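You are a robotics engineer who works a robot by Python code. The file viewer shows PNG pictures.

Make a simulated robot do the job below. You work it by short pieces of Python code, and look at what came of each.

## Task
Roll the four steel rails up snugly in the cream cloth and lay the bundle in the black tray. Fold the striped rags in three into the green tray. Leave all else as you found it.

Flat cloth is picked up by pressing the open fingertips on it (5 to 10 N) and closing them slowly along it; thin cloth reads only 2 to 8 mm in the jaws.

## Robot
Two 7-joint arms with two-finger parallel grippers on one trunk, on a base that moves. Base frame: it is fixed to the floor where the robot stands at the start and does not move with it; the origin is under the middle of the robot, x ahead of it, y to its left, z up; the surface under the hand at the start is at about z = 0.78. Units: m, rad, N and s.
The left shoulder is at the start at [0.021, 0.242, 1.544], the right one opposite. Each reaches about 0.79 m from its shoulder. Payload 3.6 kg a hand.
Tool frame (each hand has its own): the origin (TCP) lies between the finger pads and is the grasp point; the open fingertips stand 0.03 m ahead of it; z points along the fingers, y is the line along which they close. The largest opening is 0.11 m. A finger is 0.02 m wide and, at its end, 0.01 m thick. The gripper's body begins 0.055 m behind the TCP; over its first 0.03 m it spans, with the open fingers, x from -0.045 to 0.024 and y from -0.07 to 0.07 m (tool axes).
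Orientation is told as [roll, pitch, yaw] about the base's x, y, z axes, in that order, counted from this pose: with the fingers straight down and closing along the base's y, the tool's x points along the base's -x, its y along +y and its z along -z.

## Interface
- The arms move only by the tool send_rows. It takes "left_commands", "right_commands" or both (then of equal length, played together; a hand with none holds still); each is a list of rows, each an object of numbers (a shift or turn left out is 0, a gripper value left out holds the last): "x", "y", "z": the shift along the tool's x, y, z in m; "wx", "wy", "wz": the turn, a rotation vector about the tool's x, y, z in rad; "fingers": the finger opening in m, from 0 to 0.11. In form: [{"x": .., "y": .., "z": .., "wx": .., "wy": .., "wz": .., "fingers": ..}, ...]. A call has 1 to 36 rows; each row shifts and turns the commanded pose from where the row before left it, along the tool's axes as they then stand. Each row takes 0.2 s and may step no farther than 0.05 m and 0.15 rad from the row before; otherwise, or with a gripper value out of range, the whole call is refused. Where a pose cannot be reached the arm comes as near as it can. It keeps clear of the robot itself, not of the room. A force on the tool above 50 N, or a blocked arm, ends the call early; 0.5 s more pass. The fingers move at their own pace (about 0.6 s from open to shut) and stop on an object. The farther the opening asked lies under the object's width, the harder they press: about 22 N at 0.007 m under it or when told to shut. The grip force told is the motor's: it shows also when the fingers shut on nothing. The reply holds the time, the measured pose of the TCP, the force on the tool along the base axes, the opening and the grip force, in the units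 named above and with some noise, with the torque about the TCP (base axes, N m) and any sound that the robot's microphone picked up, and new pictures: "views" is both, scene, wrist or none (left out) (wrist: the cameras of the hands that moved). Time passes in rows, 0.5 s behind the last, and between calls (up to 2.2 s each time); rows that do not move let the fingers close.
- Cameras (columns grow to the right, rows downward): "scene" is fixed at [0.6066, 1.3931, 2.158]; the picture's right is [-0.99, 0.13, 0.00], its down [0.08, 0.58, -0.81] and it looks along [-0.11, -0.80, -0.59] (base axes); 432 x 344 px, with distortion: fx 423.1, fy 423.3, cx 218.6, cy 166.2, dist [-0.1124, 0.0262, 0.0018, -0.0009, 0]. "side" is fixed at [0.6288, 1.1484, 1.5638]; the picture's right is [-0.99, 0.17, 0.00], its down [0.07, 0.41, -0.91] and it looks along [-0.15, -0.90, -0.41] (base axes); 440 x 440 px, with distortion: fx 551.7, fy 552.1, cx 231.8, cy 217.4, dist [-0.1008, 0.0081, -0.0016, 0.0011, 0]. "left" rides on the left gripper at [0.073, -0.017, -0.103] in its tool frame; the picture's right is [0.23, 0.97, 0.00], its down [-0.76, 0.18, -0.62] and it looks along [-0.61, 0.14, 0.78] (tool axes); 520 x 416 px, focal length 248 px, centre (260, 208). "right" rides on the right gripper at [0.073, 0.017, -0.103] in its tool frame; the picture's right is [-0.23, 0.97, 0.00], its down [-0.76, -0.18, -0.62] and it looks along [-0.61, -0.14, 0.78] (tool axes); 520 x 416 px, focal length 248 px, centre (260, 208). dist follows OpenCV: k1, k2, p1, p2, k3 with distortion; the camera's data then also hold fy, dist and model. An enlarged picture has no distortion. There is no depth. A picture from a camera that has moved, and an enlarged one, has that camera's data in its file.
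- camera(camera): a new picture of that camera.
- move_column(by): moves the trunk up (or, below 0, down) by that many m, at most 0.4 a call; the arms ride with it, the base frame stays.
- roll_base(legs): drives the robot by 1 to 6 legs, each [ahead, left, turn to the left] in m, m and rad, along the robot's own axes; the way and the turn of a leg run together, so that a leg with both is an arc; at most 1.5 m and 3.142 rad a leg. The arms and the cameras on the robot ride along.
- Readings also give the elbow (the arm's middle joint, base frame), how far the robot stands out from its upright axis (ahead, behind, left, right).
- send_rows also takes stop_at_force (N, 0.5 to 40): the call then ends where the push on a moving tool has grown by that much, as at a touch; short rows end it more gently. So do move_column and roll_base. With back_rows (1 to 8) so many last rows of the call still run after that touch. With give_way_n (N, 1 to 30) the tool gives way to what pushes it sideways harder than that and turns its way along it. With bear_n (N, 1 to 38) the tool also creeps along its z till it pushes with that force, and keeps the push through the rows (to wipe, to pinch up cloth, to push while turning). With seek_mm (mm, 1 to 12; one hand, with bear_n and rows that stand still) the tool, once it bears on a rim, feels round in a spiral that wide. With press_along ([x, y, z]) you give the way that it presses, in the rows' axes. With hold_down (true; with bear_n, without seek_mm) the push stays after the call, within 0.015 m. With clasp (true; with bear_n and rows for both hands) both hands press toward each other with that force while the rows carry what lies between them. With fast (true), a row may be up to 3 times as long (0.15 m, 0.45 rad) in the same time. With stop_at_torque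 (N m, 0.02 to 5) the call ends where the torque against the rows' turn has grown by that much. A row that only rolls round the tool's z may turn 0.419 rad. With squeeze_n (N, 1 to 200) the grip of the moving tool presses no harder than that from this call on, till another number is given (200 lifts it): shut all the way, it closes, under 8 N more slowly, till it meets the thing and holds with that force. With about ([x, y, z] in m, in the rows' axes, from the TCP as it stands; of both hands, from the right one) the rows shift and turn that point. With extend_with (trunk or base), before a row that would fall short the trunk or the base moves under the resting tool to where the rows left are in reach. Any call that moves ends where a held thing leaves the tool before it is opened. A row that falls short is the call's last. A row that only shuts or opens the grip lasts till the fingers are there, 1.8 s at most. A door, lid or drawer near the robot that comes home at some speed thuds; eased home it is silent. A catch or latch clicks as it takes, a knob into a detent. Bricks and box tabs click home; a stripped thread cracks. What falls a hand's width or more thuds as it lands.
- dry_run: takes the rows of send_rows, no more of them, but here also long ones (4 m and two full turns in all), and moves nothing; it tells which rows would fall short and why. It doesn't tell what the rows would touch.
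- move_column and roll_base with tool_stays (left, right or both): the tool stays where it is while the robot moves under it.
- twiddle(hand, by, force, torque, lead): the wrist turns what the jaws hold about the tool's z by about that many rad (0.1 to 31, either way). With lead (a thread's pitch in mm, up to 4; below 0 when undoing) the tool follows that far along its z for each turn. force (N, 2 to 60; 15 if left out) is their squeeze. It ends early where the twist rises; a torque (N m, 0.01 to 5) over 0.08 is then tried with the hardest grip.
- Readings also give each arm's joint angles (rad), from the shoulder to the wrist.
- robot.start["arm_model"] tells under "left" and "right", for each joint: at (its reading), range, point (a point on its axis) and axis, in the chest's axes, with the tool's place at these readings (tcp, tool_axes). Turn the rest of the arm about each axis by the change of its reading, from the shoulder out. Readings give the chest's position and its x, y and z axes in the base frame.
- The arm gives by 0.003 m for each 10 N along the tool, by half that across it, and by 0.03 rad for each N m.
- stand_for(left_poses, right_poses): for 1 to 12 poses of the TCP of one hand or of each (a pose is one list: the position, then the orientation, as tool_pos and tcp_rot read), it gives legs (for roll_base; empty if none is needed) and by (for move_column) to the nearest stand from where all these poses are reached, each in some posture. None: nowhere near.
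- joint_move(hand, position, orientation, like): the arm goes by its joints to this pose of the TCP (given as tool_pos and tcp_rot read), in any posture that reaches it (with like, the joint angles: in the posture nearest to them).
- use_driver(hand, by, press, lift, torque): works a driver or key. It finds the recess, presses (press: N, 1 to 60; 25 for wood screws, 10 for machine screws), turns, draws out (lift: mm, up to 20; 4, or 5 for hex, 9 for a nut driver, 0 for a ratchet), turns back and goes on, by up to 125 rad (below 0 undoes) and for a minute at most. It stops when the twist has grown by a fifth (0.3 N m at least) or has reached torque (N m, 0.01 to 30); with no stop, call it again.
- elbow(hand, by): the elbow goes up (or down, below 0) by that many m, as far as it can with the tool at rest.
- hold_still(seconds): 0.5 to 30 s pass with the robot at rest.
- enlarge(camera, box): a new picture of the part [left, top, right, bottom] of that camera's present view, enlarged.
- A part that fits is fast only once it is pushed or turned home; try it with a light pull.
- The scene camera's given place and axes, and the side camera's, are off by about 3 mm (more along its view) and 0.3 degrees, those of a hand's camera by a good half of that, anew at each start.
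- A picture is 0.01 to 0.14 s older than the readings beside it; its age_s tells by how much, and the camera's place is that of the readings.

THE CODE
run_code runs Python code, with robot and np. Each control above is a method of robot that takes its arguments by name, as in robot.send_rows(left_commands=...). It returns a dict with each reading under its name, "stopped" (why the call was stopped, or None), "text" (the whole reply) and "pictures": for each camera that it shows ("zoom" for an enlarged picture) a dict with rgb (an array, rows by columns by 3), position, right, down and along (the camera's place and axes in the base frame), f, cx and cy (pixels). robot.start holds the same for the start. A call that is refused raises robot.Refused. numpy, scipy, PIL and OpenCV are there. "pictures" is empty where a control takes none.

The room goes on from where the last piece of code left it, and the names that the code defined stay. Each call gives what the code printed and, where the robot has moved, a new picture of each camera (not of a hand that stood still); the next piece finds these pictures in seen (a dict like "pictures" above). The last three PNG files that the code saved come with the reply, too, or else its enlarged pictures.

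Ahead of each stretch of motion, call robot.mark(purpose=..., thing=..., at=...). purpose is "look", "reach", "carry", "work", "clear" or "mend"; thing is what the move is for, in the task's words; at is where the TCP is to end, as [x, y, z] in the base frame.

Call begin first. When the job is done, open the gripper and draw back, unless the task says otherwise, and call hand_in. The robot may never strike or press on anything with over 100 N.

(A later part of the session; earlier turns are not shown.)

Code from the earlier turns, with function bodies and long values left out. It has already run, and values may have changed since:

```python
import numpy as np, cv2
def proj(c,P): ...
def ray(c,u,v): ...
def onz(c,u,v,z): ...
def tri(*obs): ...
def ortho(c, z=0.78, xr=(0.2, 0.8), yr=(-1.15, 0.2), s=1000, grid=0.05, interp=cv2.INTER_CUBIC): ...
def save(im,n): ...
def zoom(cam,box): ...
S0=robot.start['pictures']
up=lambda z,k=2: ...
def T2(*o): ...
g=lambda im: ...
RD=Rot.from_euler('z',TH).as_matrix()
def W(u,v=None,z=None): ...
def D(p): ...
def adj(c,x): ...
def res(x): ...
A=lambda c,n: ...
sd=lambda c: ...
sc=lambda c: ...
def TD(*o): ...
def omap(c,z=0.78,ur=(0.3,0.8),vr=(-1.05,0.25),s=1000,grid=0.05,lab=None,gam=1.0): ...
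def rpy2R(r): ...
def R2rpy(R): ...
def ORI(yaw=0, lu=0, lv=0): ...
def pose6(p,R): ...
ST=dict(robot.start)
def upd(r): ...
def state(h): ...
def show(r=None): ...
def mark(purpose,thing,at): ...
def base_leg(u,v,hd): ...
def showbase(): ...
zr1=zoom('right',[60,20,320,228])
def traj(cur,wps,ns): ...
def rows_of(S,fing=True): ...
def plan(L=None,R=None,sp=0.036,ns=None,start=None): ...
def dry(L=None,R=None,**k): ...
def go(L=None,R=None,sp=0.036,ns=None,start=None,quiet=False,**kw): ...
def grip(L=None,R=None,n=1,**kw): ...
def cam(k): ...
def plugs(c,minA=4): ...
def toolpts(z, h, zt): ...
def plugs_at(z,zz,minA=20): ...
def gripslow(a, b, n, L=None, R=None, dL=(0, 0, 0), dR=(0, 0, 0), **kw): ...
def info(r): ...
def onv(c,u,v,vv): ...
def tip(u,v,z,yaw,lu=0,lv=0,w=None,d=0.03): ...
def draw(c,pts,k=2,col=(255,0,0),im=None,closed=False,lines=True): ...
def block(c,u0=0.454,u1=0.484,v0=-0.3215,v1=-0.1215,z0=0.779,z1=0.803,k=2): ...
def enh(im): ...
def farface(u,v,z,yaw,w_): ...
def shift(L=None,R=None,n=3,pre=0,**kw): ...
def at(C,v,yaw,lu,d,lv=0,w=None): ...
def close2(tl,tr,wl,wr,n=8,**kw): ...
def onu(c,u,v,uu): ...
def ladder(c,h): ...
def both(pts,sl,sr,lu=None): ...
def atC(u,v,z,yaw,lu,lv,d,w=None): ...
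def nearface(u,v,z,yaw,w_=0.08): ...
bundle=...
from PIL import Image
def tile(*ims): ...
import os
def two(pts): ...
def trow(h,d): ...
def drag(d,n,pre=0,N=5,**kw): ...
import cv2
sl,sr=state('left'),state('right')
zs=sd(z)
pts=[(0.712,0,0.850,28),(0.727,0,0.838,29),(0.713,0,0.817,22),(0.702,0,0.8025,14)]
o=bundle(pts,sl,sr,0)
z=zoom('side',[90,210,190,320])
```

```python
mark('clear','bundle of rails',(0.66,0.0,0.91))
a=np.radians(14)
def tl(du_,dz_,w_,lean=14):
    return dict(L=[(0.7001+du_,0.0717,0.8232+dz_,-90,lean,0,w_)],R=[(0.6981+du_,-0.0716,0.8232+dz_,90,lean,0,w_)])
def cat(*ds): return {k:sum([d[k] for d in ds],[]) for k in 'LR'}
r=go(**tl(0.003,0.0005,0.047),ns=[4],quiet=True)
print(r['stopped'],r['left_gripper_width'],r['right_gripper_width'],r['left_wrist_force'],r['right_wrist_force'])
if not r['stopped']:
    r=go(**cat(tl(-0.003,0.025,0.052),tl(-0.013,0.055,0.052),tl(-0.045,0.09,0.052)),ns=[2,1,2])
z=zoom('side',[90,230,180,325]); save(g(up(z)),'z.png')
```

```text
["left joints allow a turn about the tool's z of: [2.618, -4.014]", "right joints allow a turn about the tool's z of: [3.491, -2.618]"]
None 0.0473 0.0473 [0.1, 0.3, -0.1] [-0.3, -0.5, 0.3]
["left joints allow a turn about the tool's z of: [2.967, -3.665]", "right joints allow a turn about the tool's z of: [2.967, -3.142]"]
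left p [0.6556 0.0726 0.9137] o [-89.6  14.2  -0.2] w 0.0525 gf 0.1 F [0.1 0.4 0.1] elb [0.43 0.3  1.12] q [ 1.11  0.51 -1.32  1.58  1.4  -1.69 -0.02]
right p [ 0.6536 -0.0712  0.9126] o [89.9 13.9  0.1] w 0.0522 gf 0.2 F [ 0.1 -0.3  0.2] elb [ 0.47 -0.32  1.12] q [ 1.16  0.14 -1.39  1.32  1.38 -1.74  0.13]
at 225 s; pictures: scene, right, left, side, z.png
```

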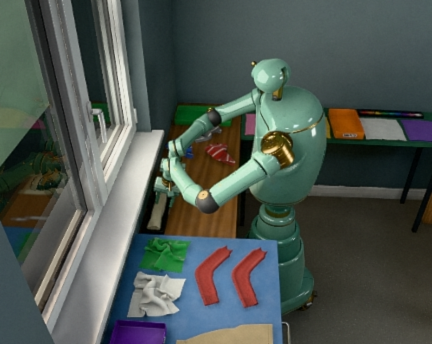

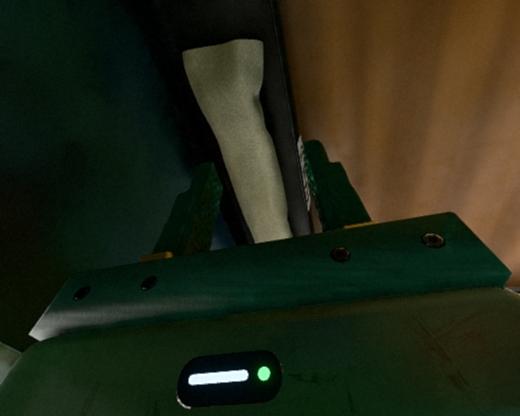

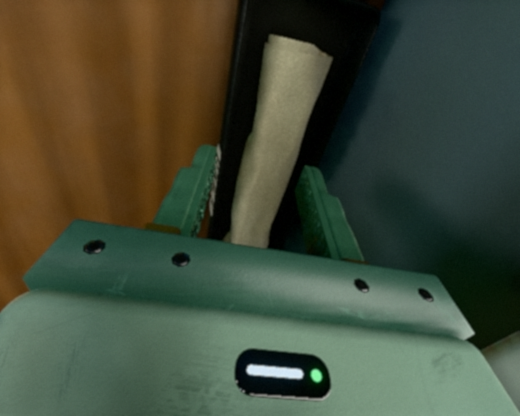

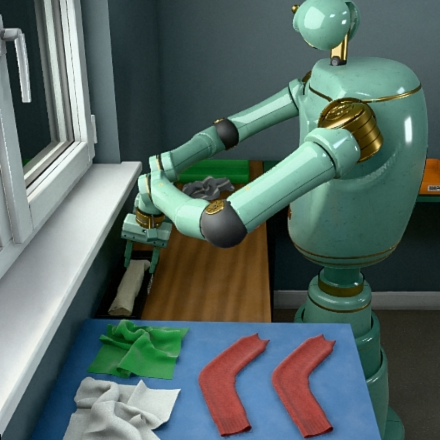

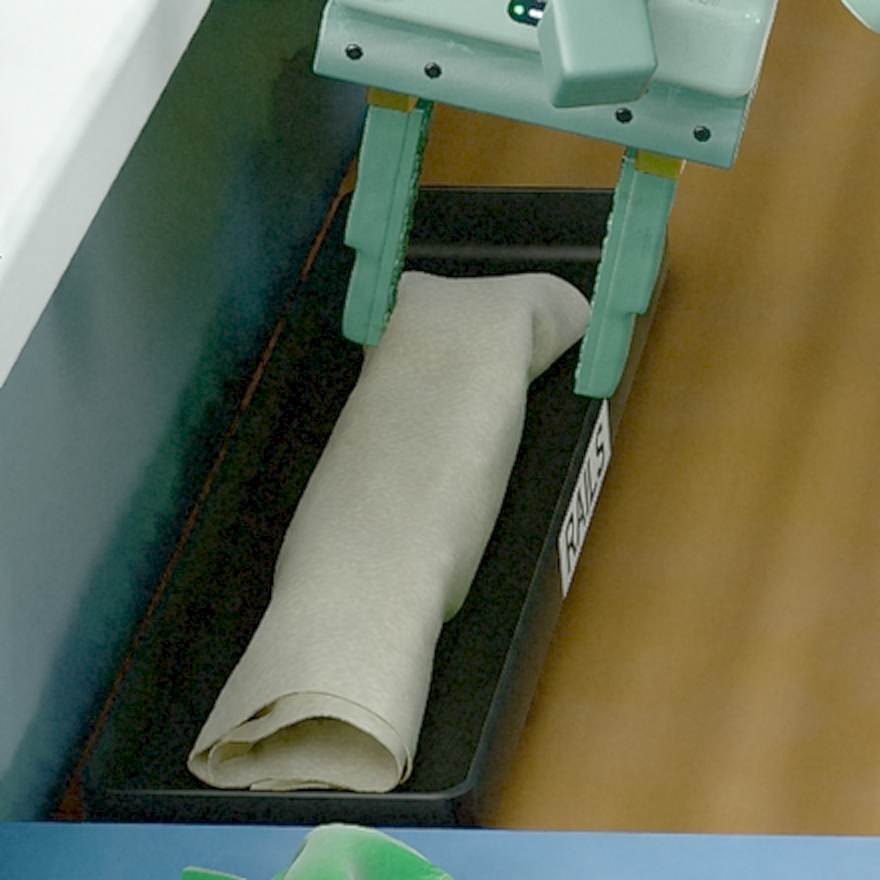

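```python
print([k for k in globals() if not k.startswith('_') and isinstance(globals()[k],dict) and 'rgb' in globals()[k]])
print(os.listdir('.'))
z1=zoom('scene',[160,95,250,175]); save(g(up(z1)),'z1.png')
save(up(S0['scene'],3),'s0.png')
```

```text
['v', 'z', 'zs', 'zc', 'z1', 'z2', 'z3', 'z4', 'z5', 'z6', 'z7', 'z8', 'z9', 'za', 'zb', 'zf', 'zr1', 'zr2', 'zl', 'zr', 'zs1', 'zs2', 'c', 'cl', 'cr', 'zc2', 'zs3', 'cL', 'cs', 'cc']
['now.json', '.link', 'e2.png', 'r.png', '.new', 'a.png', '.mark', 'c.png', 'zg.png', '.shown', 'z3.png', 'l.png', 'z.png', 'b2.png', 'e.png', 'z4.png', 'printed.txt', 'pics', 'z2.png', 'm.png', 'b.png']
at 225 s; pictures: z1.png, s0.png
```

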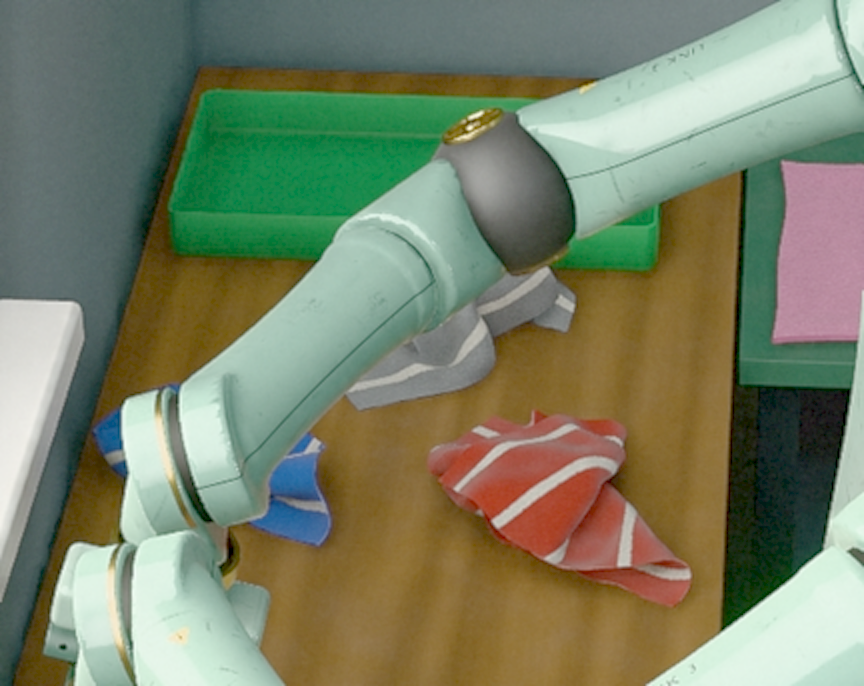

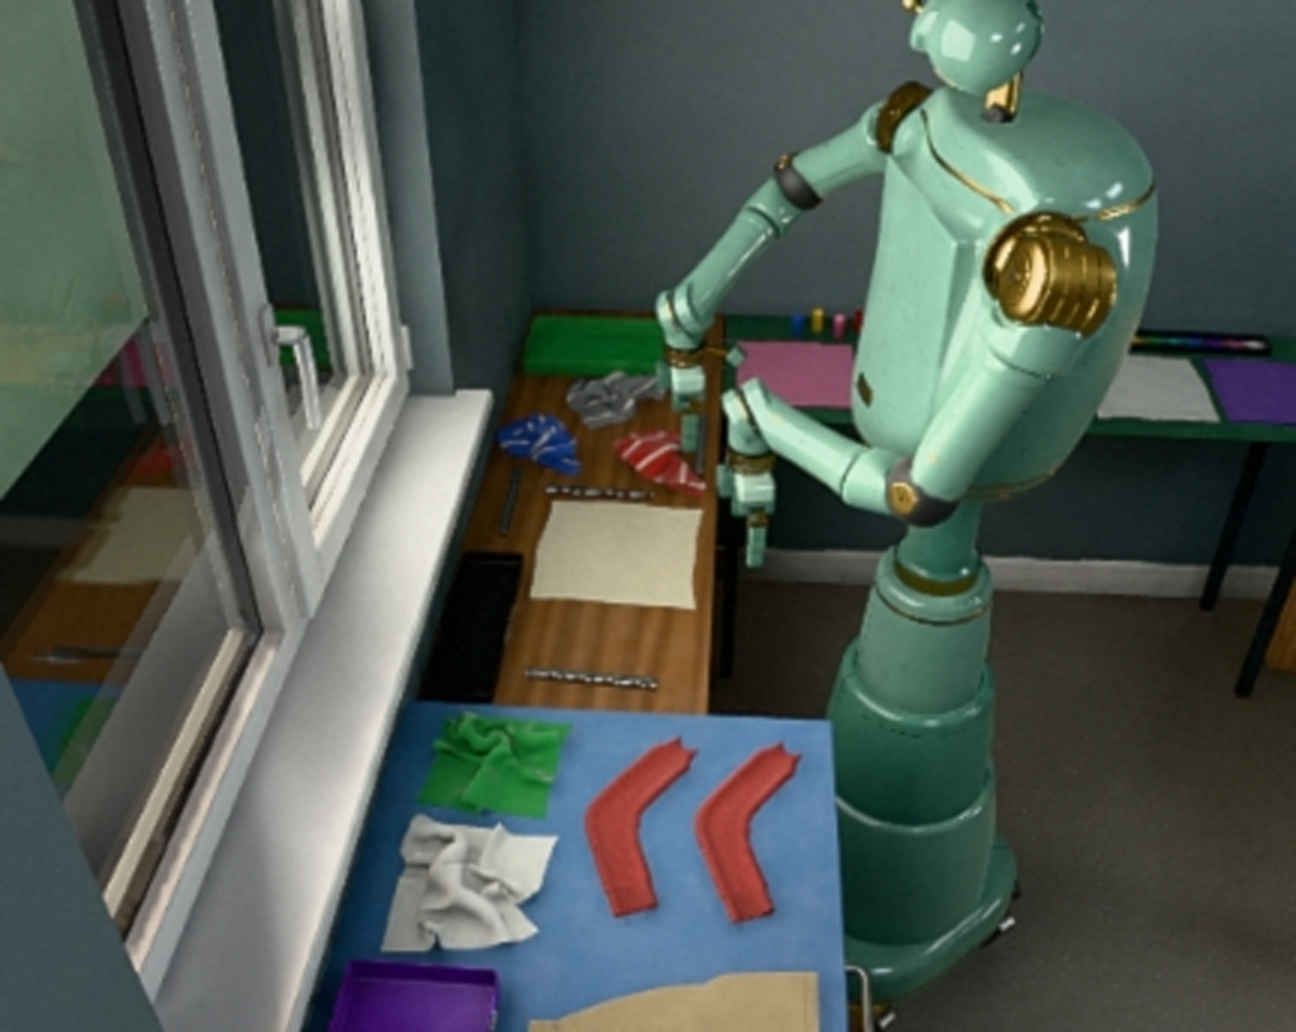

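```python
names=['zc','z5','z6','z7','z8','z9','za','zb','zf','zr1','zr2','zs1','zs2','zc2','zs3','cL']
ims=[]
for n_ in names:
    im=cv2.resize(globals()[n_]['rgb'],(380,340)); im=g(im).copy(); cv2.putText(im,n_,(5,25),0,0.9,(255,255,0),2); ims.append(im)
save(np.vstack([np.hstack(ims[i:i+4]) for i in range(0,16,4)]),'sheet.png')
print(len(os.listdir('pics')), sorted(os.listdir('pics'))[:10])
```

```text
810 ['000_left.json', '000_left.png', '000_right.json', '000_right.png', '000_scene.json', '000_scene.png', '000_side.json', '000_side.png', '001_left.json', '001_left.png']
at 225 s; pictures: sheet.png
```

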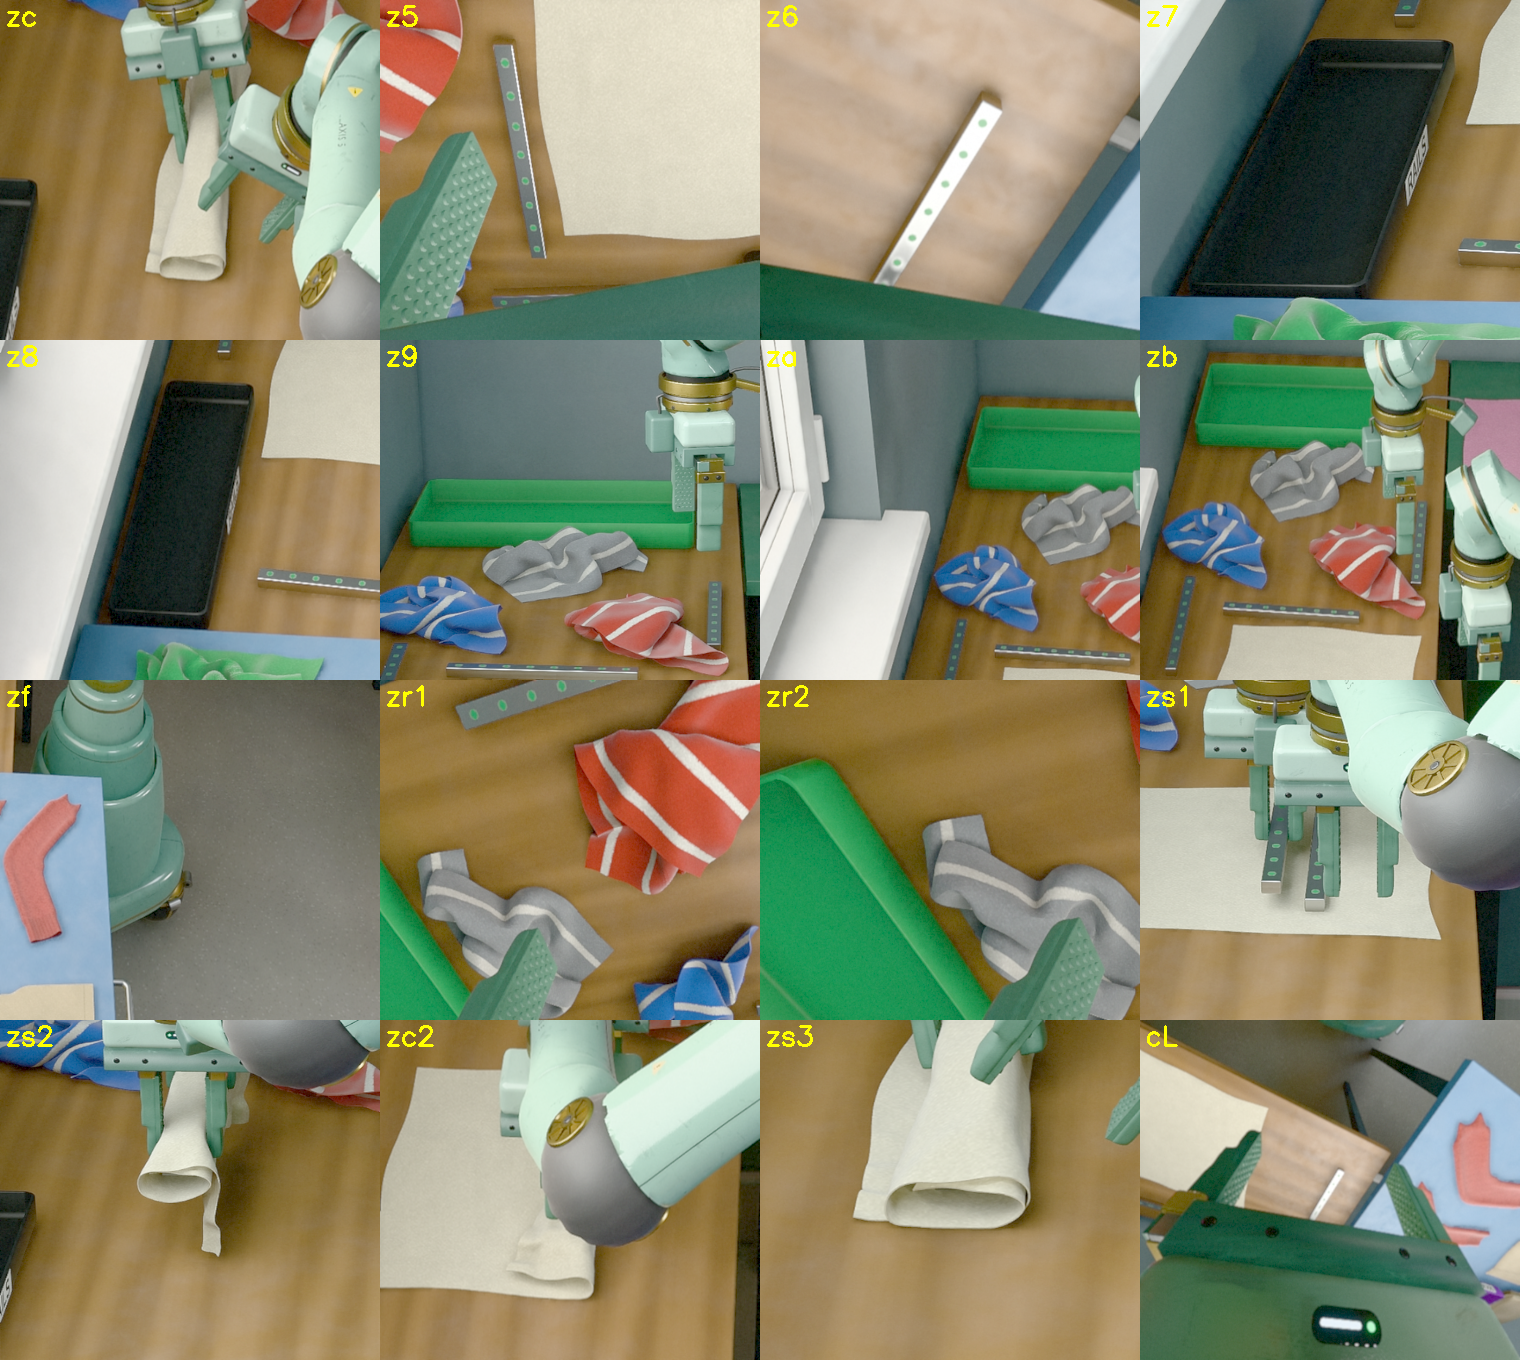

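```python
print(ST['stands out'], ST['chest position'], ST['chest axes'], ST['robot x, y, heading'], ST['trunk travel left (down, up)'])
z2=zoom('scene',[215,95,345,300]); save(g(up(z2)),'z2.png')
z3=zoom('side',[250,150,440,400]); save(g(up(z3)),'z3.png')
am=robot.start['arm_model']; print({k:(v_ if k!='joints' else None) for k,v_ in am['left'].items()} if isinstance(am['left'],dict) else am['left'])
```

```text
[0.56, 0.32, 0.44, 0.32] [0.1511, -0.0987, 1.2645] [[0.976, -0.1992, -0.0875], [0.2, 0.9798, -0.0001], [0.0857, -0.0174, 0.9962]] [0.1165, -0.0928, -0.2] [-0.378, 0.385]
{'at': [0.26459, -0.06842, -0.98733, 1.38213, 0.80983, -1.9443, 1.61286], 'range': [[-1.15192, 2.96706], [-0.40143, 2.56563], [-2.56563, 2.56563], [0.03491, 2.51327], [-2.86234, 2.86234], [-2.86234, 2.86234], [-3.00197, 3.00197]], 'point': [[0.0196, 0.174, 0.0002], [0.0196, 0.242, 0.0002], [0.044, 0.2356, -0.0899], [0.1161, 0.1964, -0.2944], [0.1721, 0.1224, -0.3217], [0.2811, -0.0403, -0.3187], [0.2811, -0.0397, -0.3737]], 'axis': [[0.0, -1.0, 0.0002], [0.9651, 0.0001, 0.2618], [-0.2612, 0.0686, 0.9629], [-0.8153, -0.5497, -0.182], [-0.5566, 0.8306, -0.0153], [-0.8654, 0.0315, 0.5002], [-0.0004, -0.01, 1.0]], 'slides': [False, False, False, False, False, False, False], 'tcp': [0.2812, -0.0384, -0.5087], 'tool_axes': [[-1.0, 0.0, -0.0004], [0.0, 1.0, 0.01], [0.0004, 0.01, -1.0]]}
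at 225 s; pictures: z2.png, z3.png
```

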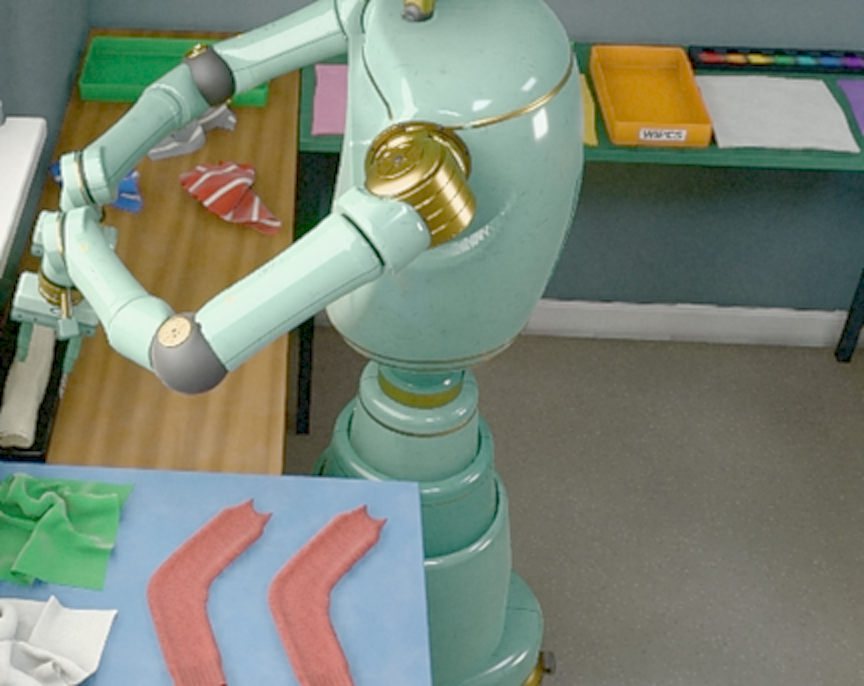

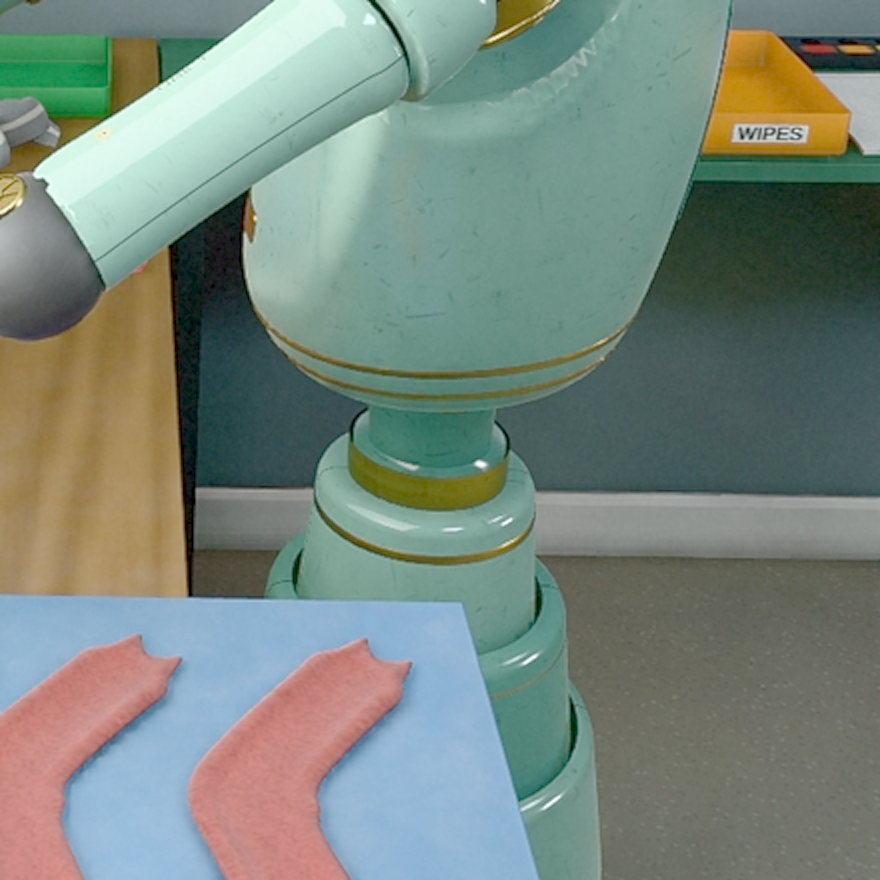

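```python
c2=sc(z2); c3=sd(z3)
print('leg foot',D(onz(c2,302/2,433/2,0.0)), 'other leg', D(onz(c2,843/2,360/2,0.0)))
print('skirting',D(onz(c2,600/2,338/2,0.0)),D(onz(c2,820/2,347/2,0.0)))
try:
    print('label', D(tri((c2,639/2,128/2),(c3,734/2,124/2))[0] if isinstance(tri((c2,639/2,128/2),(c3,734/2,124/2)),tuple) else tri((c2,639/2,128/2),(c3,734/2,124/2))))
except Exception as e: print(e)
for zt in (0.74,0.76,0.78,0.80):
    print(zt,'edge scene',np.round(D(onz(c2,700/2,155/2,zt)),3),np.round(D(onz(c2,301/2,143/2,zt)),3),'edge side',np.round(D(onz(c3,780/2,166/2,zt)),3))
print(np.round(D(ST['chest position']),3))
```

```text
leg foot [ 0.2993 -0.7237  0.    ] other leg [-0.9551 -1.0569  0.    ]
skirting [-0.4    -1.0954  0.    ] [-0.9141 -1.1002  0.    ]
label [-0.2899 -0.7248  0.8109]
0.74 edge scene [-0.417 -0.755  0.74 ] [ 0.327 -0.742  0.74 ] edge side [-0.369 -0.775  0.74 ]
0.76 edge scene [-0.407 -0.724  0.76 ] [ 0.327 -0.711  0.76 ] edge side [-0.35  -0.726  0.76 ]
0.78 edge scene [-0.397 -0.692  0.78 ] [ 0.327 -0.679  0.78 ] edge side [-0.332 -0.676  0.78 ]
0.8 edge scene [-0.386 -0.66   0.8  ] [ 0.327 -0.648  0.8  ] edge side [-0.314 -0.627  0.8  ]
[ 0.168 -0.066  1.264]
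at 225 s; pictures: none, as the robot has not moved
```

```python
def P6(u,v,z,yaw,lu,lv): return [float(x) for x in pose6(W(u,v,z),ORI(yaw,lu,lv))]
import inspect
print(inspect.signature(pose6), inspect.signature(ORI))
try:
    print(P6(0.7,-0.9,0.85,-90,0,-40))
except Exception as e:
    print('err',e)
print(np.round(RD.T@ORI(-90,0,-40),2)); print(np.round(RD.T@ORI(0,0,0),2)); print(np.round(RD.T@ORI(-90,20,-30),2))
```

```text
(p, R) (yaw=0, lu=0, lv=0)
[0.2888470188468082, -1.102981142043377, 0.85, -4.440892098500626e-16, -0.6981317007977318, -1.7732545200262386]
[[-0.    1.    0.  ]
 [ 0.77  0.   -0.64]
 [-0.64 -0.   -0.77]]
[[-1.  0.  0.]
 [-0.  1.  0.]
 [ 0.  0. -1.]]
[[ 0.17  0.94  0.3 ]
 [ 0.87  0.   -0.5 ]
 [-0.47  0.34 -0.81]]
at 225 s; pictures: none, as the robot has not moved
```

```python
def P6(u,v,z,yaw,lu,lv): return [float(x) for x in pose6((u,v,z),ORI(yaw,lu,lv))]
def tipP(u,v,z,yaw,lu,lv):
    t=tip(u,v,z,yaw,lu,lv); return P6(*t[:6])
print(tip(0.7,-0.9,0.85,90,0,-40))
for lv,lul,lur in [(-35,10,20),(-25,5,15),(-45,10,20)]:
    Lp=[tipP(0.69,-0.95,1.06,90,lul,lv),tipP(0.69,-0.83,0.96,90,lul,lv),tipP(0.69,-0.94,0.87,90,lul,lv),tipP(0.69,-0.84,0.79,90,lul,lv)]
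    Rp=[tipP(0.45,-0.95,1.06,90,lur,lv),tipP(0.45,-0.83,0.96,90,lur,lv),tipP(0.45,-0.94,0.87,90,lur,lv),tipP(0.45,-0.84,0.79,90,lur,lv)]
    r_=robot.stand_for(left_poses=Lp,right_poses=Rp); print(r_['text'][:400])
```

```text
(np.float64(0.7), np.float64(-0.8807163717094039), np.float64(0.8729813332935693), 90, 0, -40, None)
legs: [[0.075, -0.375, 0.0], [0.0, 0.0, -1.047]]
by: -0.1
legs: [[0.075, -0.375, 0.0], [0.0, 0.0, -1.047]]
by: -0.1
legs: [[0.075, -0.375, 0.0], [0.0, 0.0, -1.047]]
by: -0.1
at 225 s; pictures: scene, side
```

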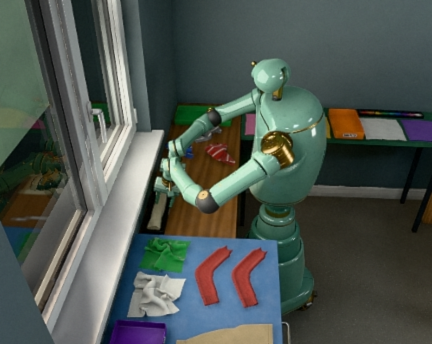

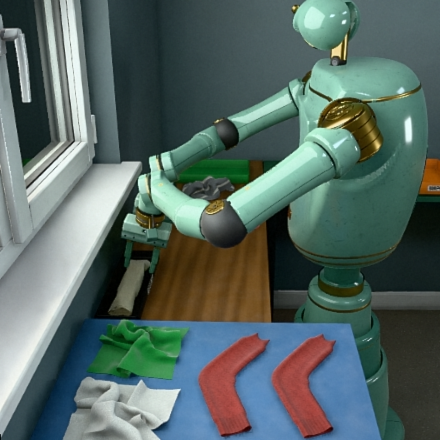

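```python
from scipy.spatial.transform import Rotation as Rot
from scipy.optimize import least_squares
AM=robot.start['arm_model']
def FK(h,q):
    m=AM[h]; R=np.eye(3); p=np.zeros(3); pts=[]
    for i in range(7):
        a=np.array(m['axis'][i]); a=a/np.linalg.norm(a); c_=np.array(m['point'][i])
        pts.append(R@c_+p)
        Ri=Rot.from_rotvec(a*(q[i]-m['at'][i])).as_matrix()
        p=p+R@(c_-Ri@c_); R=R@Ri
    return R@np.array(m['tcp'])+p, R@np.array(m['tool_axes']).T, np.array(pts)
def chest_now():
    return D(ST['chest position']), RD.T@np.array(ST['chest axes']).T
cp,cR=chest_now()
for h in ('left','right'):
    p,R,pts=FK(h,ST[h+'_joint angles']); print(h,np.round(cp+cR@p,4),np.round(state(h)[:3],4)); print(np.round((cR@pts.T).T+cp,3))
    print(np.round(cR@R-RD.T@rpy2R(ST[h+'_tcp_rot']),2).max())
print(robot.start['chest position'],robot.start['chest axes'],robot.start['trunk travel left (down, up)'])
# longest reach
best=0
for q4 in (0.035,0.2,0.4,0.6):
    q=np.array(AM['left']['at']); q[3]=q4; p,R,pts=FK('left',q); print(q4,np.linalg.norm(pts[5]-pts[1]),np.linalg.norm(pts[6]-pts[1]))
print(AM['right']['range'])
```

```text
left [0.6553 0.0728 0.914 ] [0.6556 0.0726 0.9137]
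[[0.187 0.108 1.263]
 [0.187 0.176 1.263]
 [0.257 0.222 1.22 ]
 [0.435 0.304 1.12 ]
 [0.505 0.24  1.104]
 [0.609 0.074 1.098]
 [0.622 0.073 1.045]]
-0.0
right [ 0.654  -0.0715  0.9132] [ 0.6536 -0.0712  0.9126]
[[ 0.188 -0.24   1.263]
 [ 0.188 -0.308  1.263]
 [ 0.269 -0.321  1.219]
 [ 0.466 -0.323  1.119]
 [ 0.527 -0.25   1.103]
 [ 0.608 -0.071  1.098]
 [ 0.621 -0.071  1.044]]
0.0
[0.0013, -0.0002, 1.544] [[1.0, 0.0, -0.0029], [0.0, 1.0, 0.0002], [0.0029, -0.0002, 1.0]] [-0.657, 0.106]
0.035 0.600993168503179 0.6031616493669082
0.2 0.6028908550787005 0.6096563574935046
0.4 0.5997022937733044 0.6119714221233147
0.6 0.5905312545565509 0.6081769658602322
[[-1.15192, 2.96706], [-0.40143, 2.56563], [-2.56563, 2.56563], [0.03491, 2.51327], [-2.86234, 2.86234], [-2.86234, 2.86234], [-3.00197, 3.00197]]
at 225 s; pictures: none, as the robot has not moved
```

```python
import json,glob
res=[]
for f in sorted(glob.glob('pics/*.png')):
    im=np.array(Image.open(f).convert('RGB')).astype(int)
    red=((im[...,0]>1.9*im[...,1])&(im[...,0]>1.9*im[...,2])&(im[...,0]>70)&(abs(im[...,1]-im[...,2])<18)).sum()
    blue=((im[...,2]>2.2*im[...,0])&(im[...,2]>1.6*im[...,1])&(im[...,2]>60)).sum()
    res.append((f,red,blue))
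print(sorted([r_ for r_ in res if 'left' in r_[0] or 'right' in r_[0]],key=lambda x:-x[1])[:12])
print(sorted([r_ for r_ in res if 'left' in r_[0] or 'right' in r_[0]],key=lambda x:-x[2])[:8])
print(open('pics/001_left.json').read()[:600])
```

```text
[('pics/030_right.png', np.int64(16648), np.int64(170)), ('pics/035_right.png', np.int64(16571), np.int64(748)), ('pics/028_right.png', np.int64(16334), np.int64(155)), ('pics/186_right.png', np.int64(16285), np.int64(0)), ('pics/045_right.png', np.int64(16187), np.int64(5544)), ('pics/191_right.png', np.int64(14422), np.int64(0)), ('pics/041_right.png', np.int64(13990), np.int64(0)), ('pics/096_right.png', np.int64(12731), np.int64(0)), ('pics/097_right.png', np.int64(12710), np.int64(0)), ('pics/103_right.png', np.int64(10963), np.int64(0)), ('pics/023_right.png', np.int64(10280), np.int64(1723)), ('pics/057_right.png', np.int64(9043), np.int64(741))]
[('pics/174_right.png', np.int64(3041), np.int64(6136)), ('pics/176_right.png', np.int64(2933), np.int64(6034)), ('pics/045_right.png', np.int64(16187), np.int64(5544)), ('pics/182_right.png', np.int64(280), np.int64(3570)), ('pics/022_left.png', np.int64(7914), np.int64(1754)), ('pics/023_right.png', np.int64(10280), np.int64(1723)), ('pics/035_right.png', np.int64(16571), np.int64(748)), ('pics/057_right.png', np.int64(9043), np.int64(741))]
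{"position": [0.2079, -0.0574, 1.137], "right": [-0.2259, 0.9741, 0.0112], "down": [0.7633, 0.1699, 0.6232], "along": [0.6052, 0.1493, -0.7819], "f": 248.1, "cx": 260.0, "cy": 208.0, "age_s": 0.025}
at 225 s; pictures: none, as the robot has not moved
```

```python
def ld(n):
    c_=json.load(open(f'pics/{n}.json')); c_['rgb']=np.array(Image.open(f'pics/{n}.png').convert('RGB')); return c_
names=['030_right','035_right','186_right','045_right','041_right','096_right','023_right','022_left','174_right']
ims=[]
for n_ in names:
    im=g(ld(n_)['rgb']).copy(); cv2.putText(im,n_,(5,25),0,0.8,(255,255,0),2); ims.append(im)
save(np.vstack([np.hstack(ims[i:i+3]) for i in range(0,9,3)]),'sheet.png')
```

```text
at 225 s; pictures: sheet.png
```

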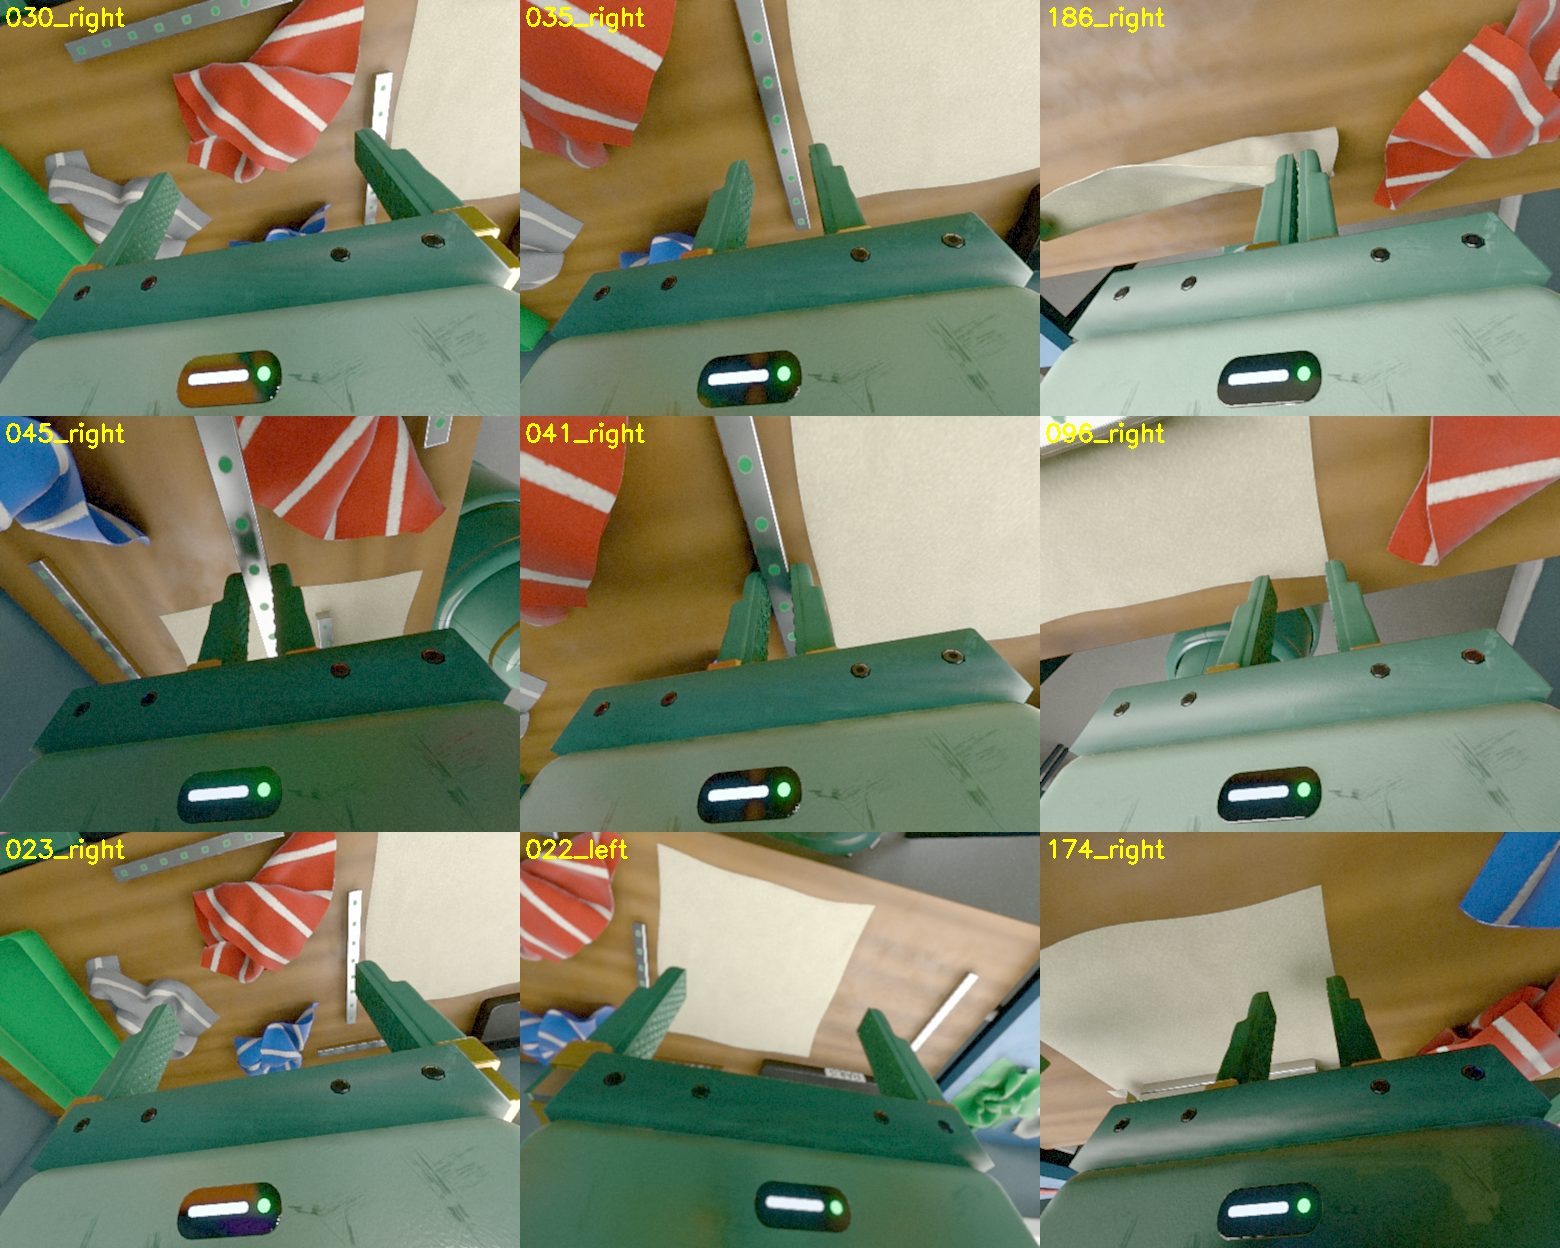

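```python
ur=(0.33,0.57); vr=(-0.64,-0.35)
m=[g(omap(c_,0.79,ur,vr,2600,0.02)) for c_ in (ld('030_right'),ld('186_right'),ld('045_right'),zr1)]
save(np.vstack([np.hstack(m[:2]),np.hstack(m[2:])]),'m.png')
z4=zoom('scene',[200,137,238,170]); save(g(up(z4)),'z4.png')
save(g(up(zr1)),'z5.png')
```

```text
at 225 s; pictures: m.png, z4.png, z5.png
```

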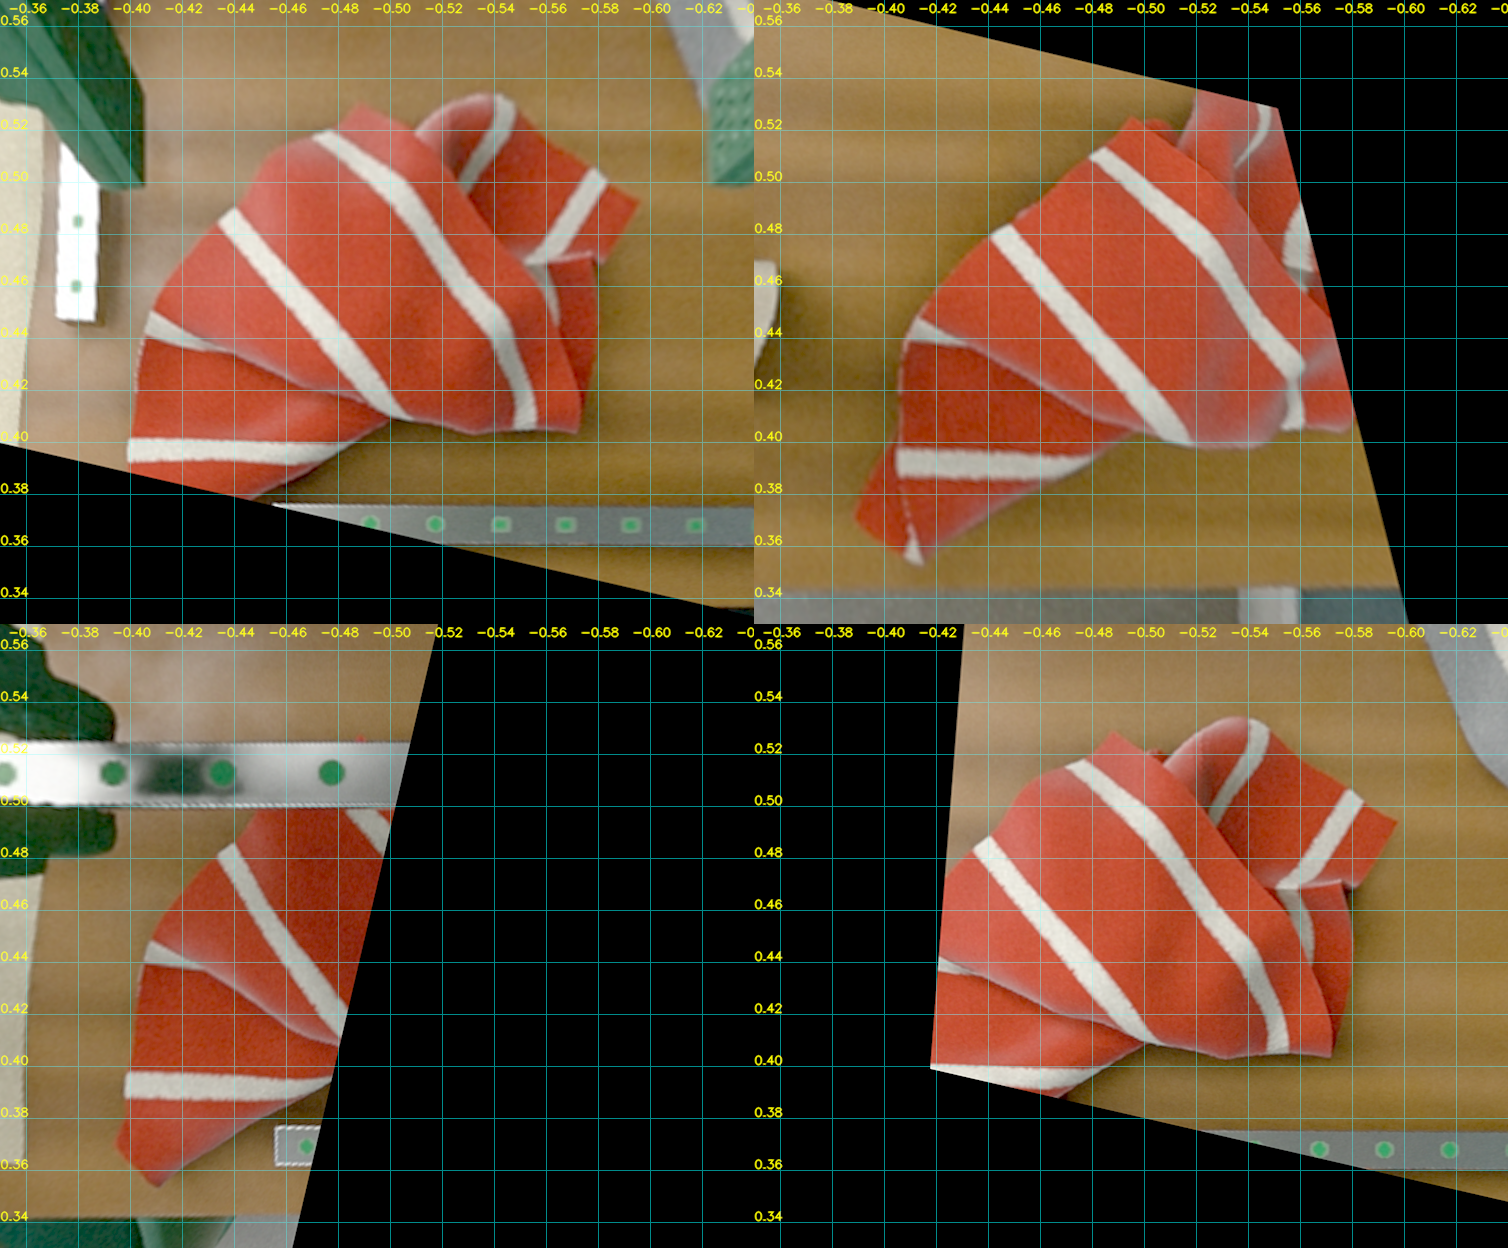

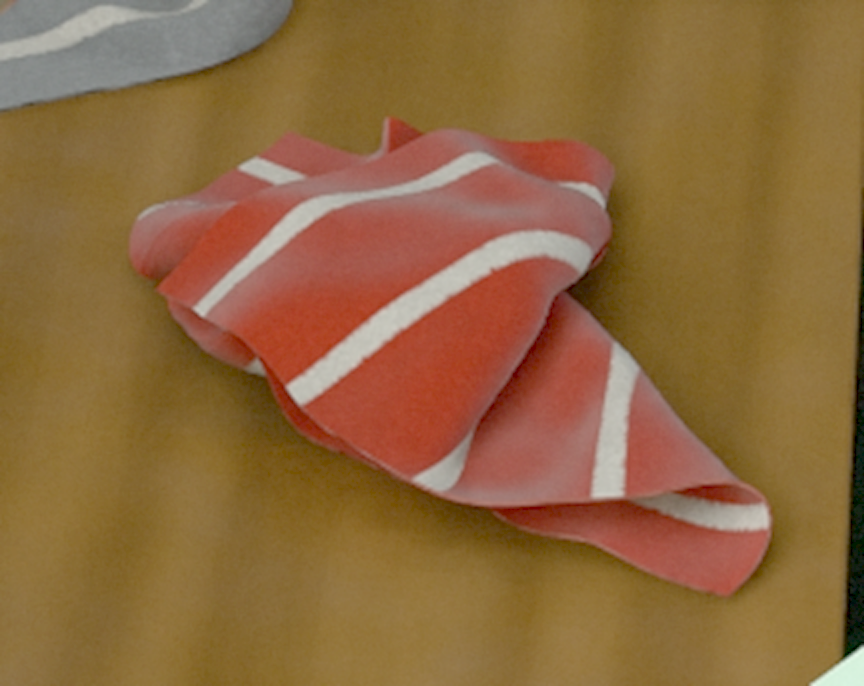

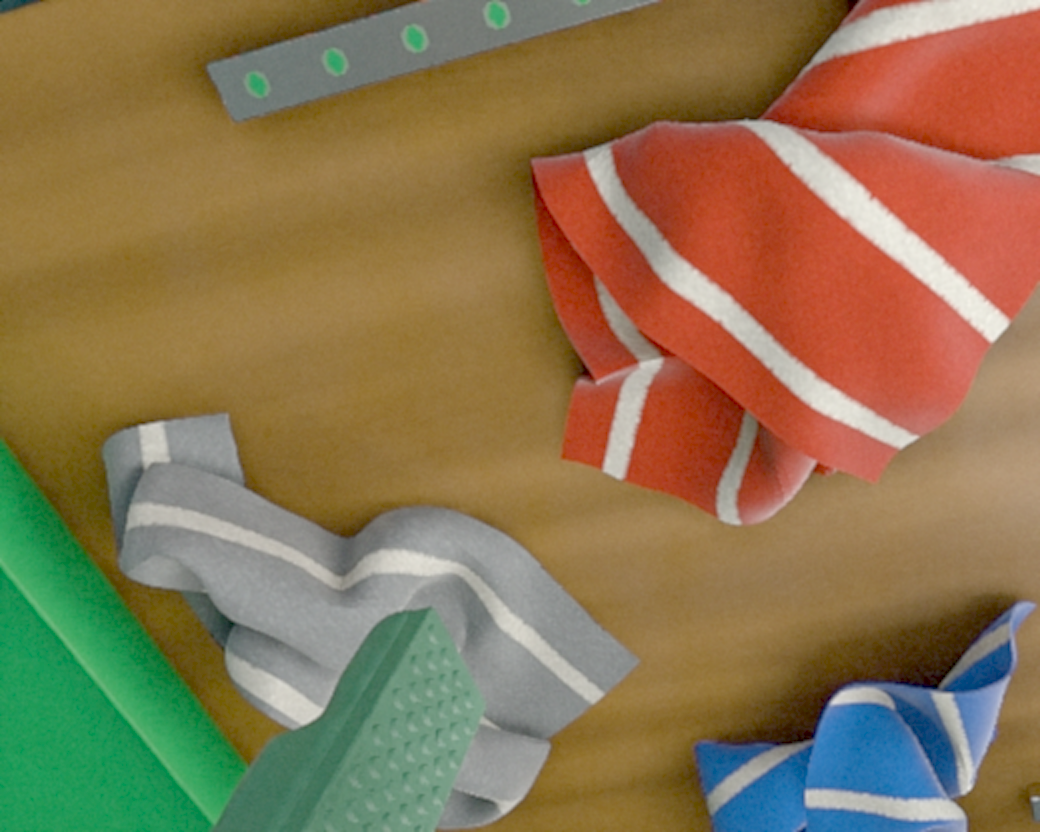

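```python
def chest_at(u,v,hd,pitch=5.0,zc=1.2645,fw=None):
    h_=np.radians(hd); p_=np.radians(pitch)
    if fw is None: fw=0.40*np.sin(p_)
    R=Rot.from_euler('z',h_).as_matrix()@Rot.from_euler('y',p_).as_matrix()
    return np.array([u+fw*np.cos(h_),v+fw*np.sin(h_),zc]),R
def IK(h,pose,ch,q0=None,reg=0.002):
    cp,cR=ch; pt=cR.T@(np.array(pose[:3],float)-cp); Rt=cR.T@RD.T@ORI(*pose[3:6])
    rg=np.array(AM[h]['range']); q0=np.array(ST[h+'_joint angles'] if q0 is None else q0,float); q0=np.clip(q0,rg[:,0]+0.02,rg[:,1]-0.02)
    def f(q):
        p,R,_=FK(h,q); return np.r_[(p-pt),0.2*Rot.from_matrix(R@Rt.T).as_rotvec(),reg*(q-q0)]
    s=least_squares(f,q0,bounds=(rg[:,0]+0.01,rg[:,1]-0.01),xtol=1e-6,ftol=1e-7)
    p,R,pts=FK(h,s.x); return s.x,np.linalg.norm(s.fun[:6]),(cR@pts.T).T+cp
def sw(h,pose,ch):
    cp,cR=ch; S=cp+cR@np.array([0.0196,0.242 if h=='left' else -0.242,0]); zt=(RD.T@ORI(*pose[3:6]))[:,2]
    return np.linalg.norm(np.array(pose[:3],float)-0.19*zt-S)
key=[(-0.95,1.06),(-0.83,0.96),(-0.94,0.87),(-0.84,0.79)]
for st in [(0.12,-0.44,-60),(0.12,-0.44,-70),(0.13,-0.46,-65),(0.10,-0.42,-65)]:
  for pit,zc in [(5,1.2645),(15,1.22),(25,1.17)]:
    ch=chest_at(*st,pit,zc)
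    print(st,pit,'L',[round(sw('left',tip(0.69,v_,z_,90,10,-35),ch),3) for v_,z_ in key],'R',[round(sw('right',tip(0.45,v_,z_,90,20,-35),ch),3) for v_,z_ in key],
      'C',round(sw('left',(0.50,-0.58,0.81,0,0,0),ch),3))
```

```text
(0.12, -0.44, -60) 5 L [np.float64(0.549), np.float64(0.47), np.float64(0.581), np.float64(0.547)] R [np.float64(0.501), np.float64(0.48), np.float64(0.544), np.float64(0.554)] C 0.368
(0.12, -0.44, -60) 15 L [np.float64(0.481), np.float64(0.394), np.float64(0.501), np.float64(0.465)] R [np.float64(0.445), np.float64(0.427), np.float64(0.475), np.float64(0.491)] C 0.287
(0.12, -0.44, -60) 25 L [np.float64(0.423), np.float64(0.325), np.float64(0.424), np.float64(0.384)] R [np.float64(0.403), np.float64(0.386), np.float64(0.414), np.float64(0.435)] C 0.205
(0.12, -0.44, -70) 5 L [np.float64(0.509), np.float64(0.434), np.float64(0.544), np.float64(0.516)] R [np.float64(0.54), np.float64(0.512), np.float64(0.579), np.float64(0.583)] C 0.341
(0.12, -0.44, -70) 15 L [np.float64(0.443), np.float64(0.364), np.float64(0.466), np.float64(0.438)] R [np.float64(0.491), np.float64(0.467), np.float64(0.517), np.float64(0.526)] C 0.265
(0.12, -0.44, -70) 25 L [np.float64(0.389), np.float64(0.302), np.float64(0.391), np.float64(0.363)] R [np.float64(0.455), np.float64(0.433), np.float64(0.463), np.float64(0.477)] C 0.19
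(0.13, -0.46, -65) 5 L [np.float64(0.506), np.float64(0.431), np.float64(0.542), np.float64(0.513)] R [np.float64(0.503), np.float64(0.483), np.float64(0.546), np.float64(0.556)] C 0.34
(0.13, -0.46, -65) 15 L [np.float64(0.439), np.float64(0.357), np.float64(0.462), np.float64(0.433)] R [np.float64(0.452), np.float64(0.436), np.float64(0.482), np.float64(0.498)] C 0.261
(0.13, -0.46, -65) 25 L [np.float64(0.383), np.float64(0.291), np.float64(0.385), np.float64(0.355)] R [np.float64(0.415), np.float64(0.401), np.float64(0.425), np.float64(0.448)] C 0.185
(0.1, -0.42, -65) 5 L [np.float64(0.556), np.float64(0.479), np.float64(0.588), np.float64(0.555)] R [np.float64(0.547), np.float64(0.52), np.float64(0.586), np.float64(0.589)] C 0.373
(0.1, -0.42, -65) 15 L [np.float64(0.489), np.float64(0.405), np.float64(0.509), np.float64(0.475)] R [np.float64(0.494), np.float64(0.469), np.float64(0.521), np.float64(0.529)] C 0.293
(0.1, -0.42, -65) 25 L [np.float64(0.432), np.float64(0.34), np.float64(0.433), np.float64(0.396)] R [np.float64(0.454), np.float64(0.43), np.float64(0.462), np.float64(0.475)] C 0.212
at 225 s; pictures: none, as the robot has not moved
```

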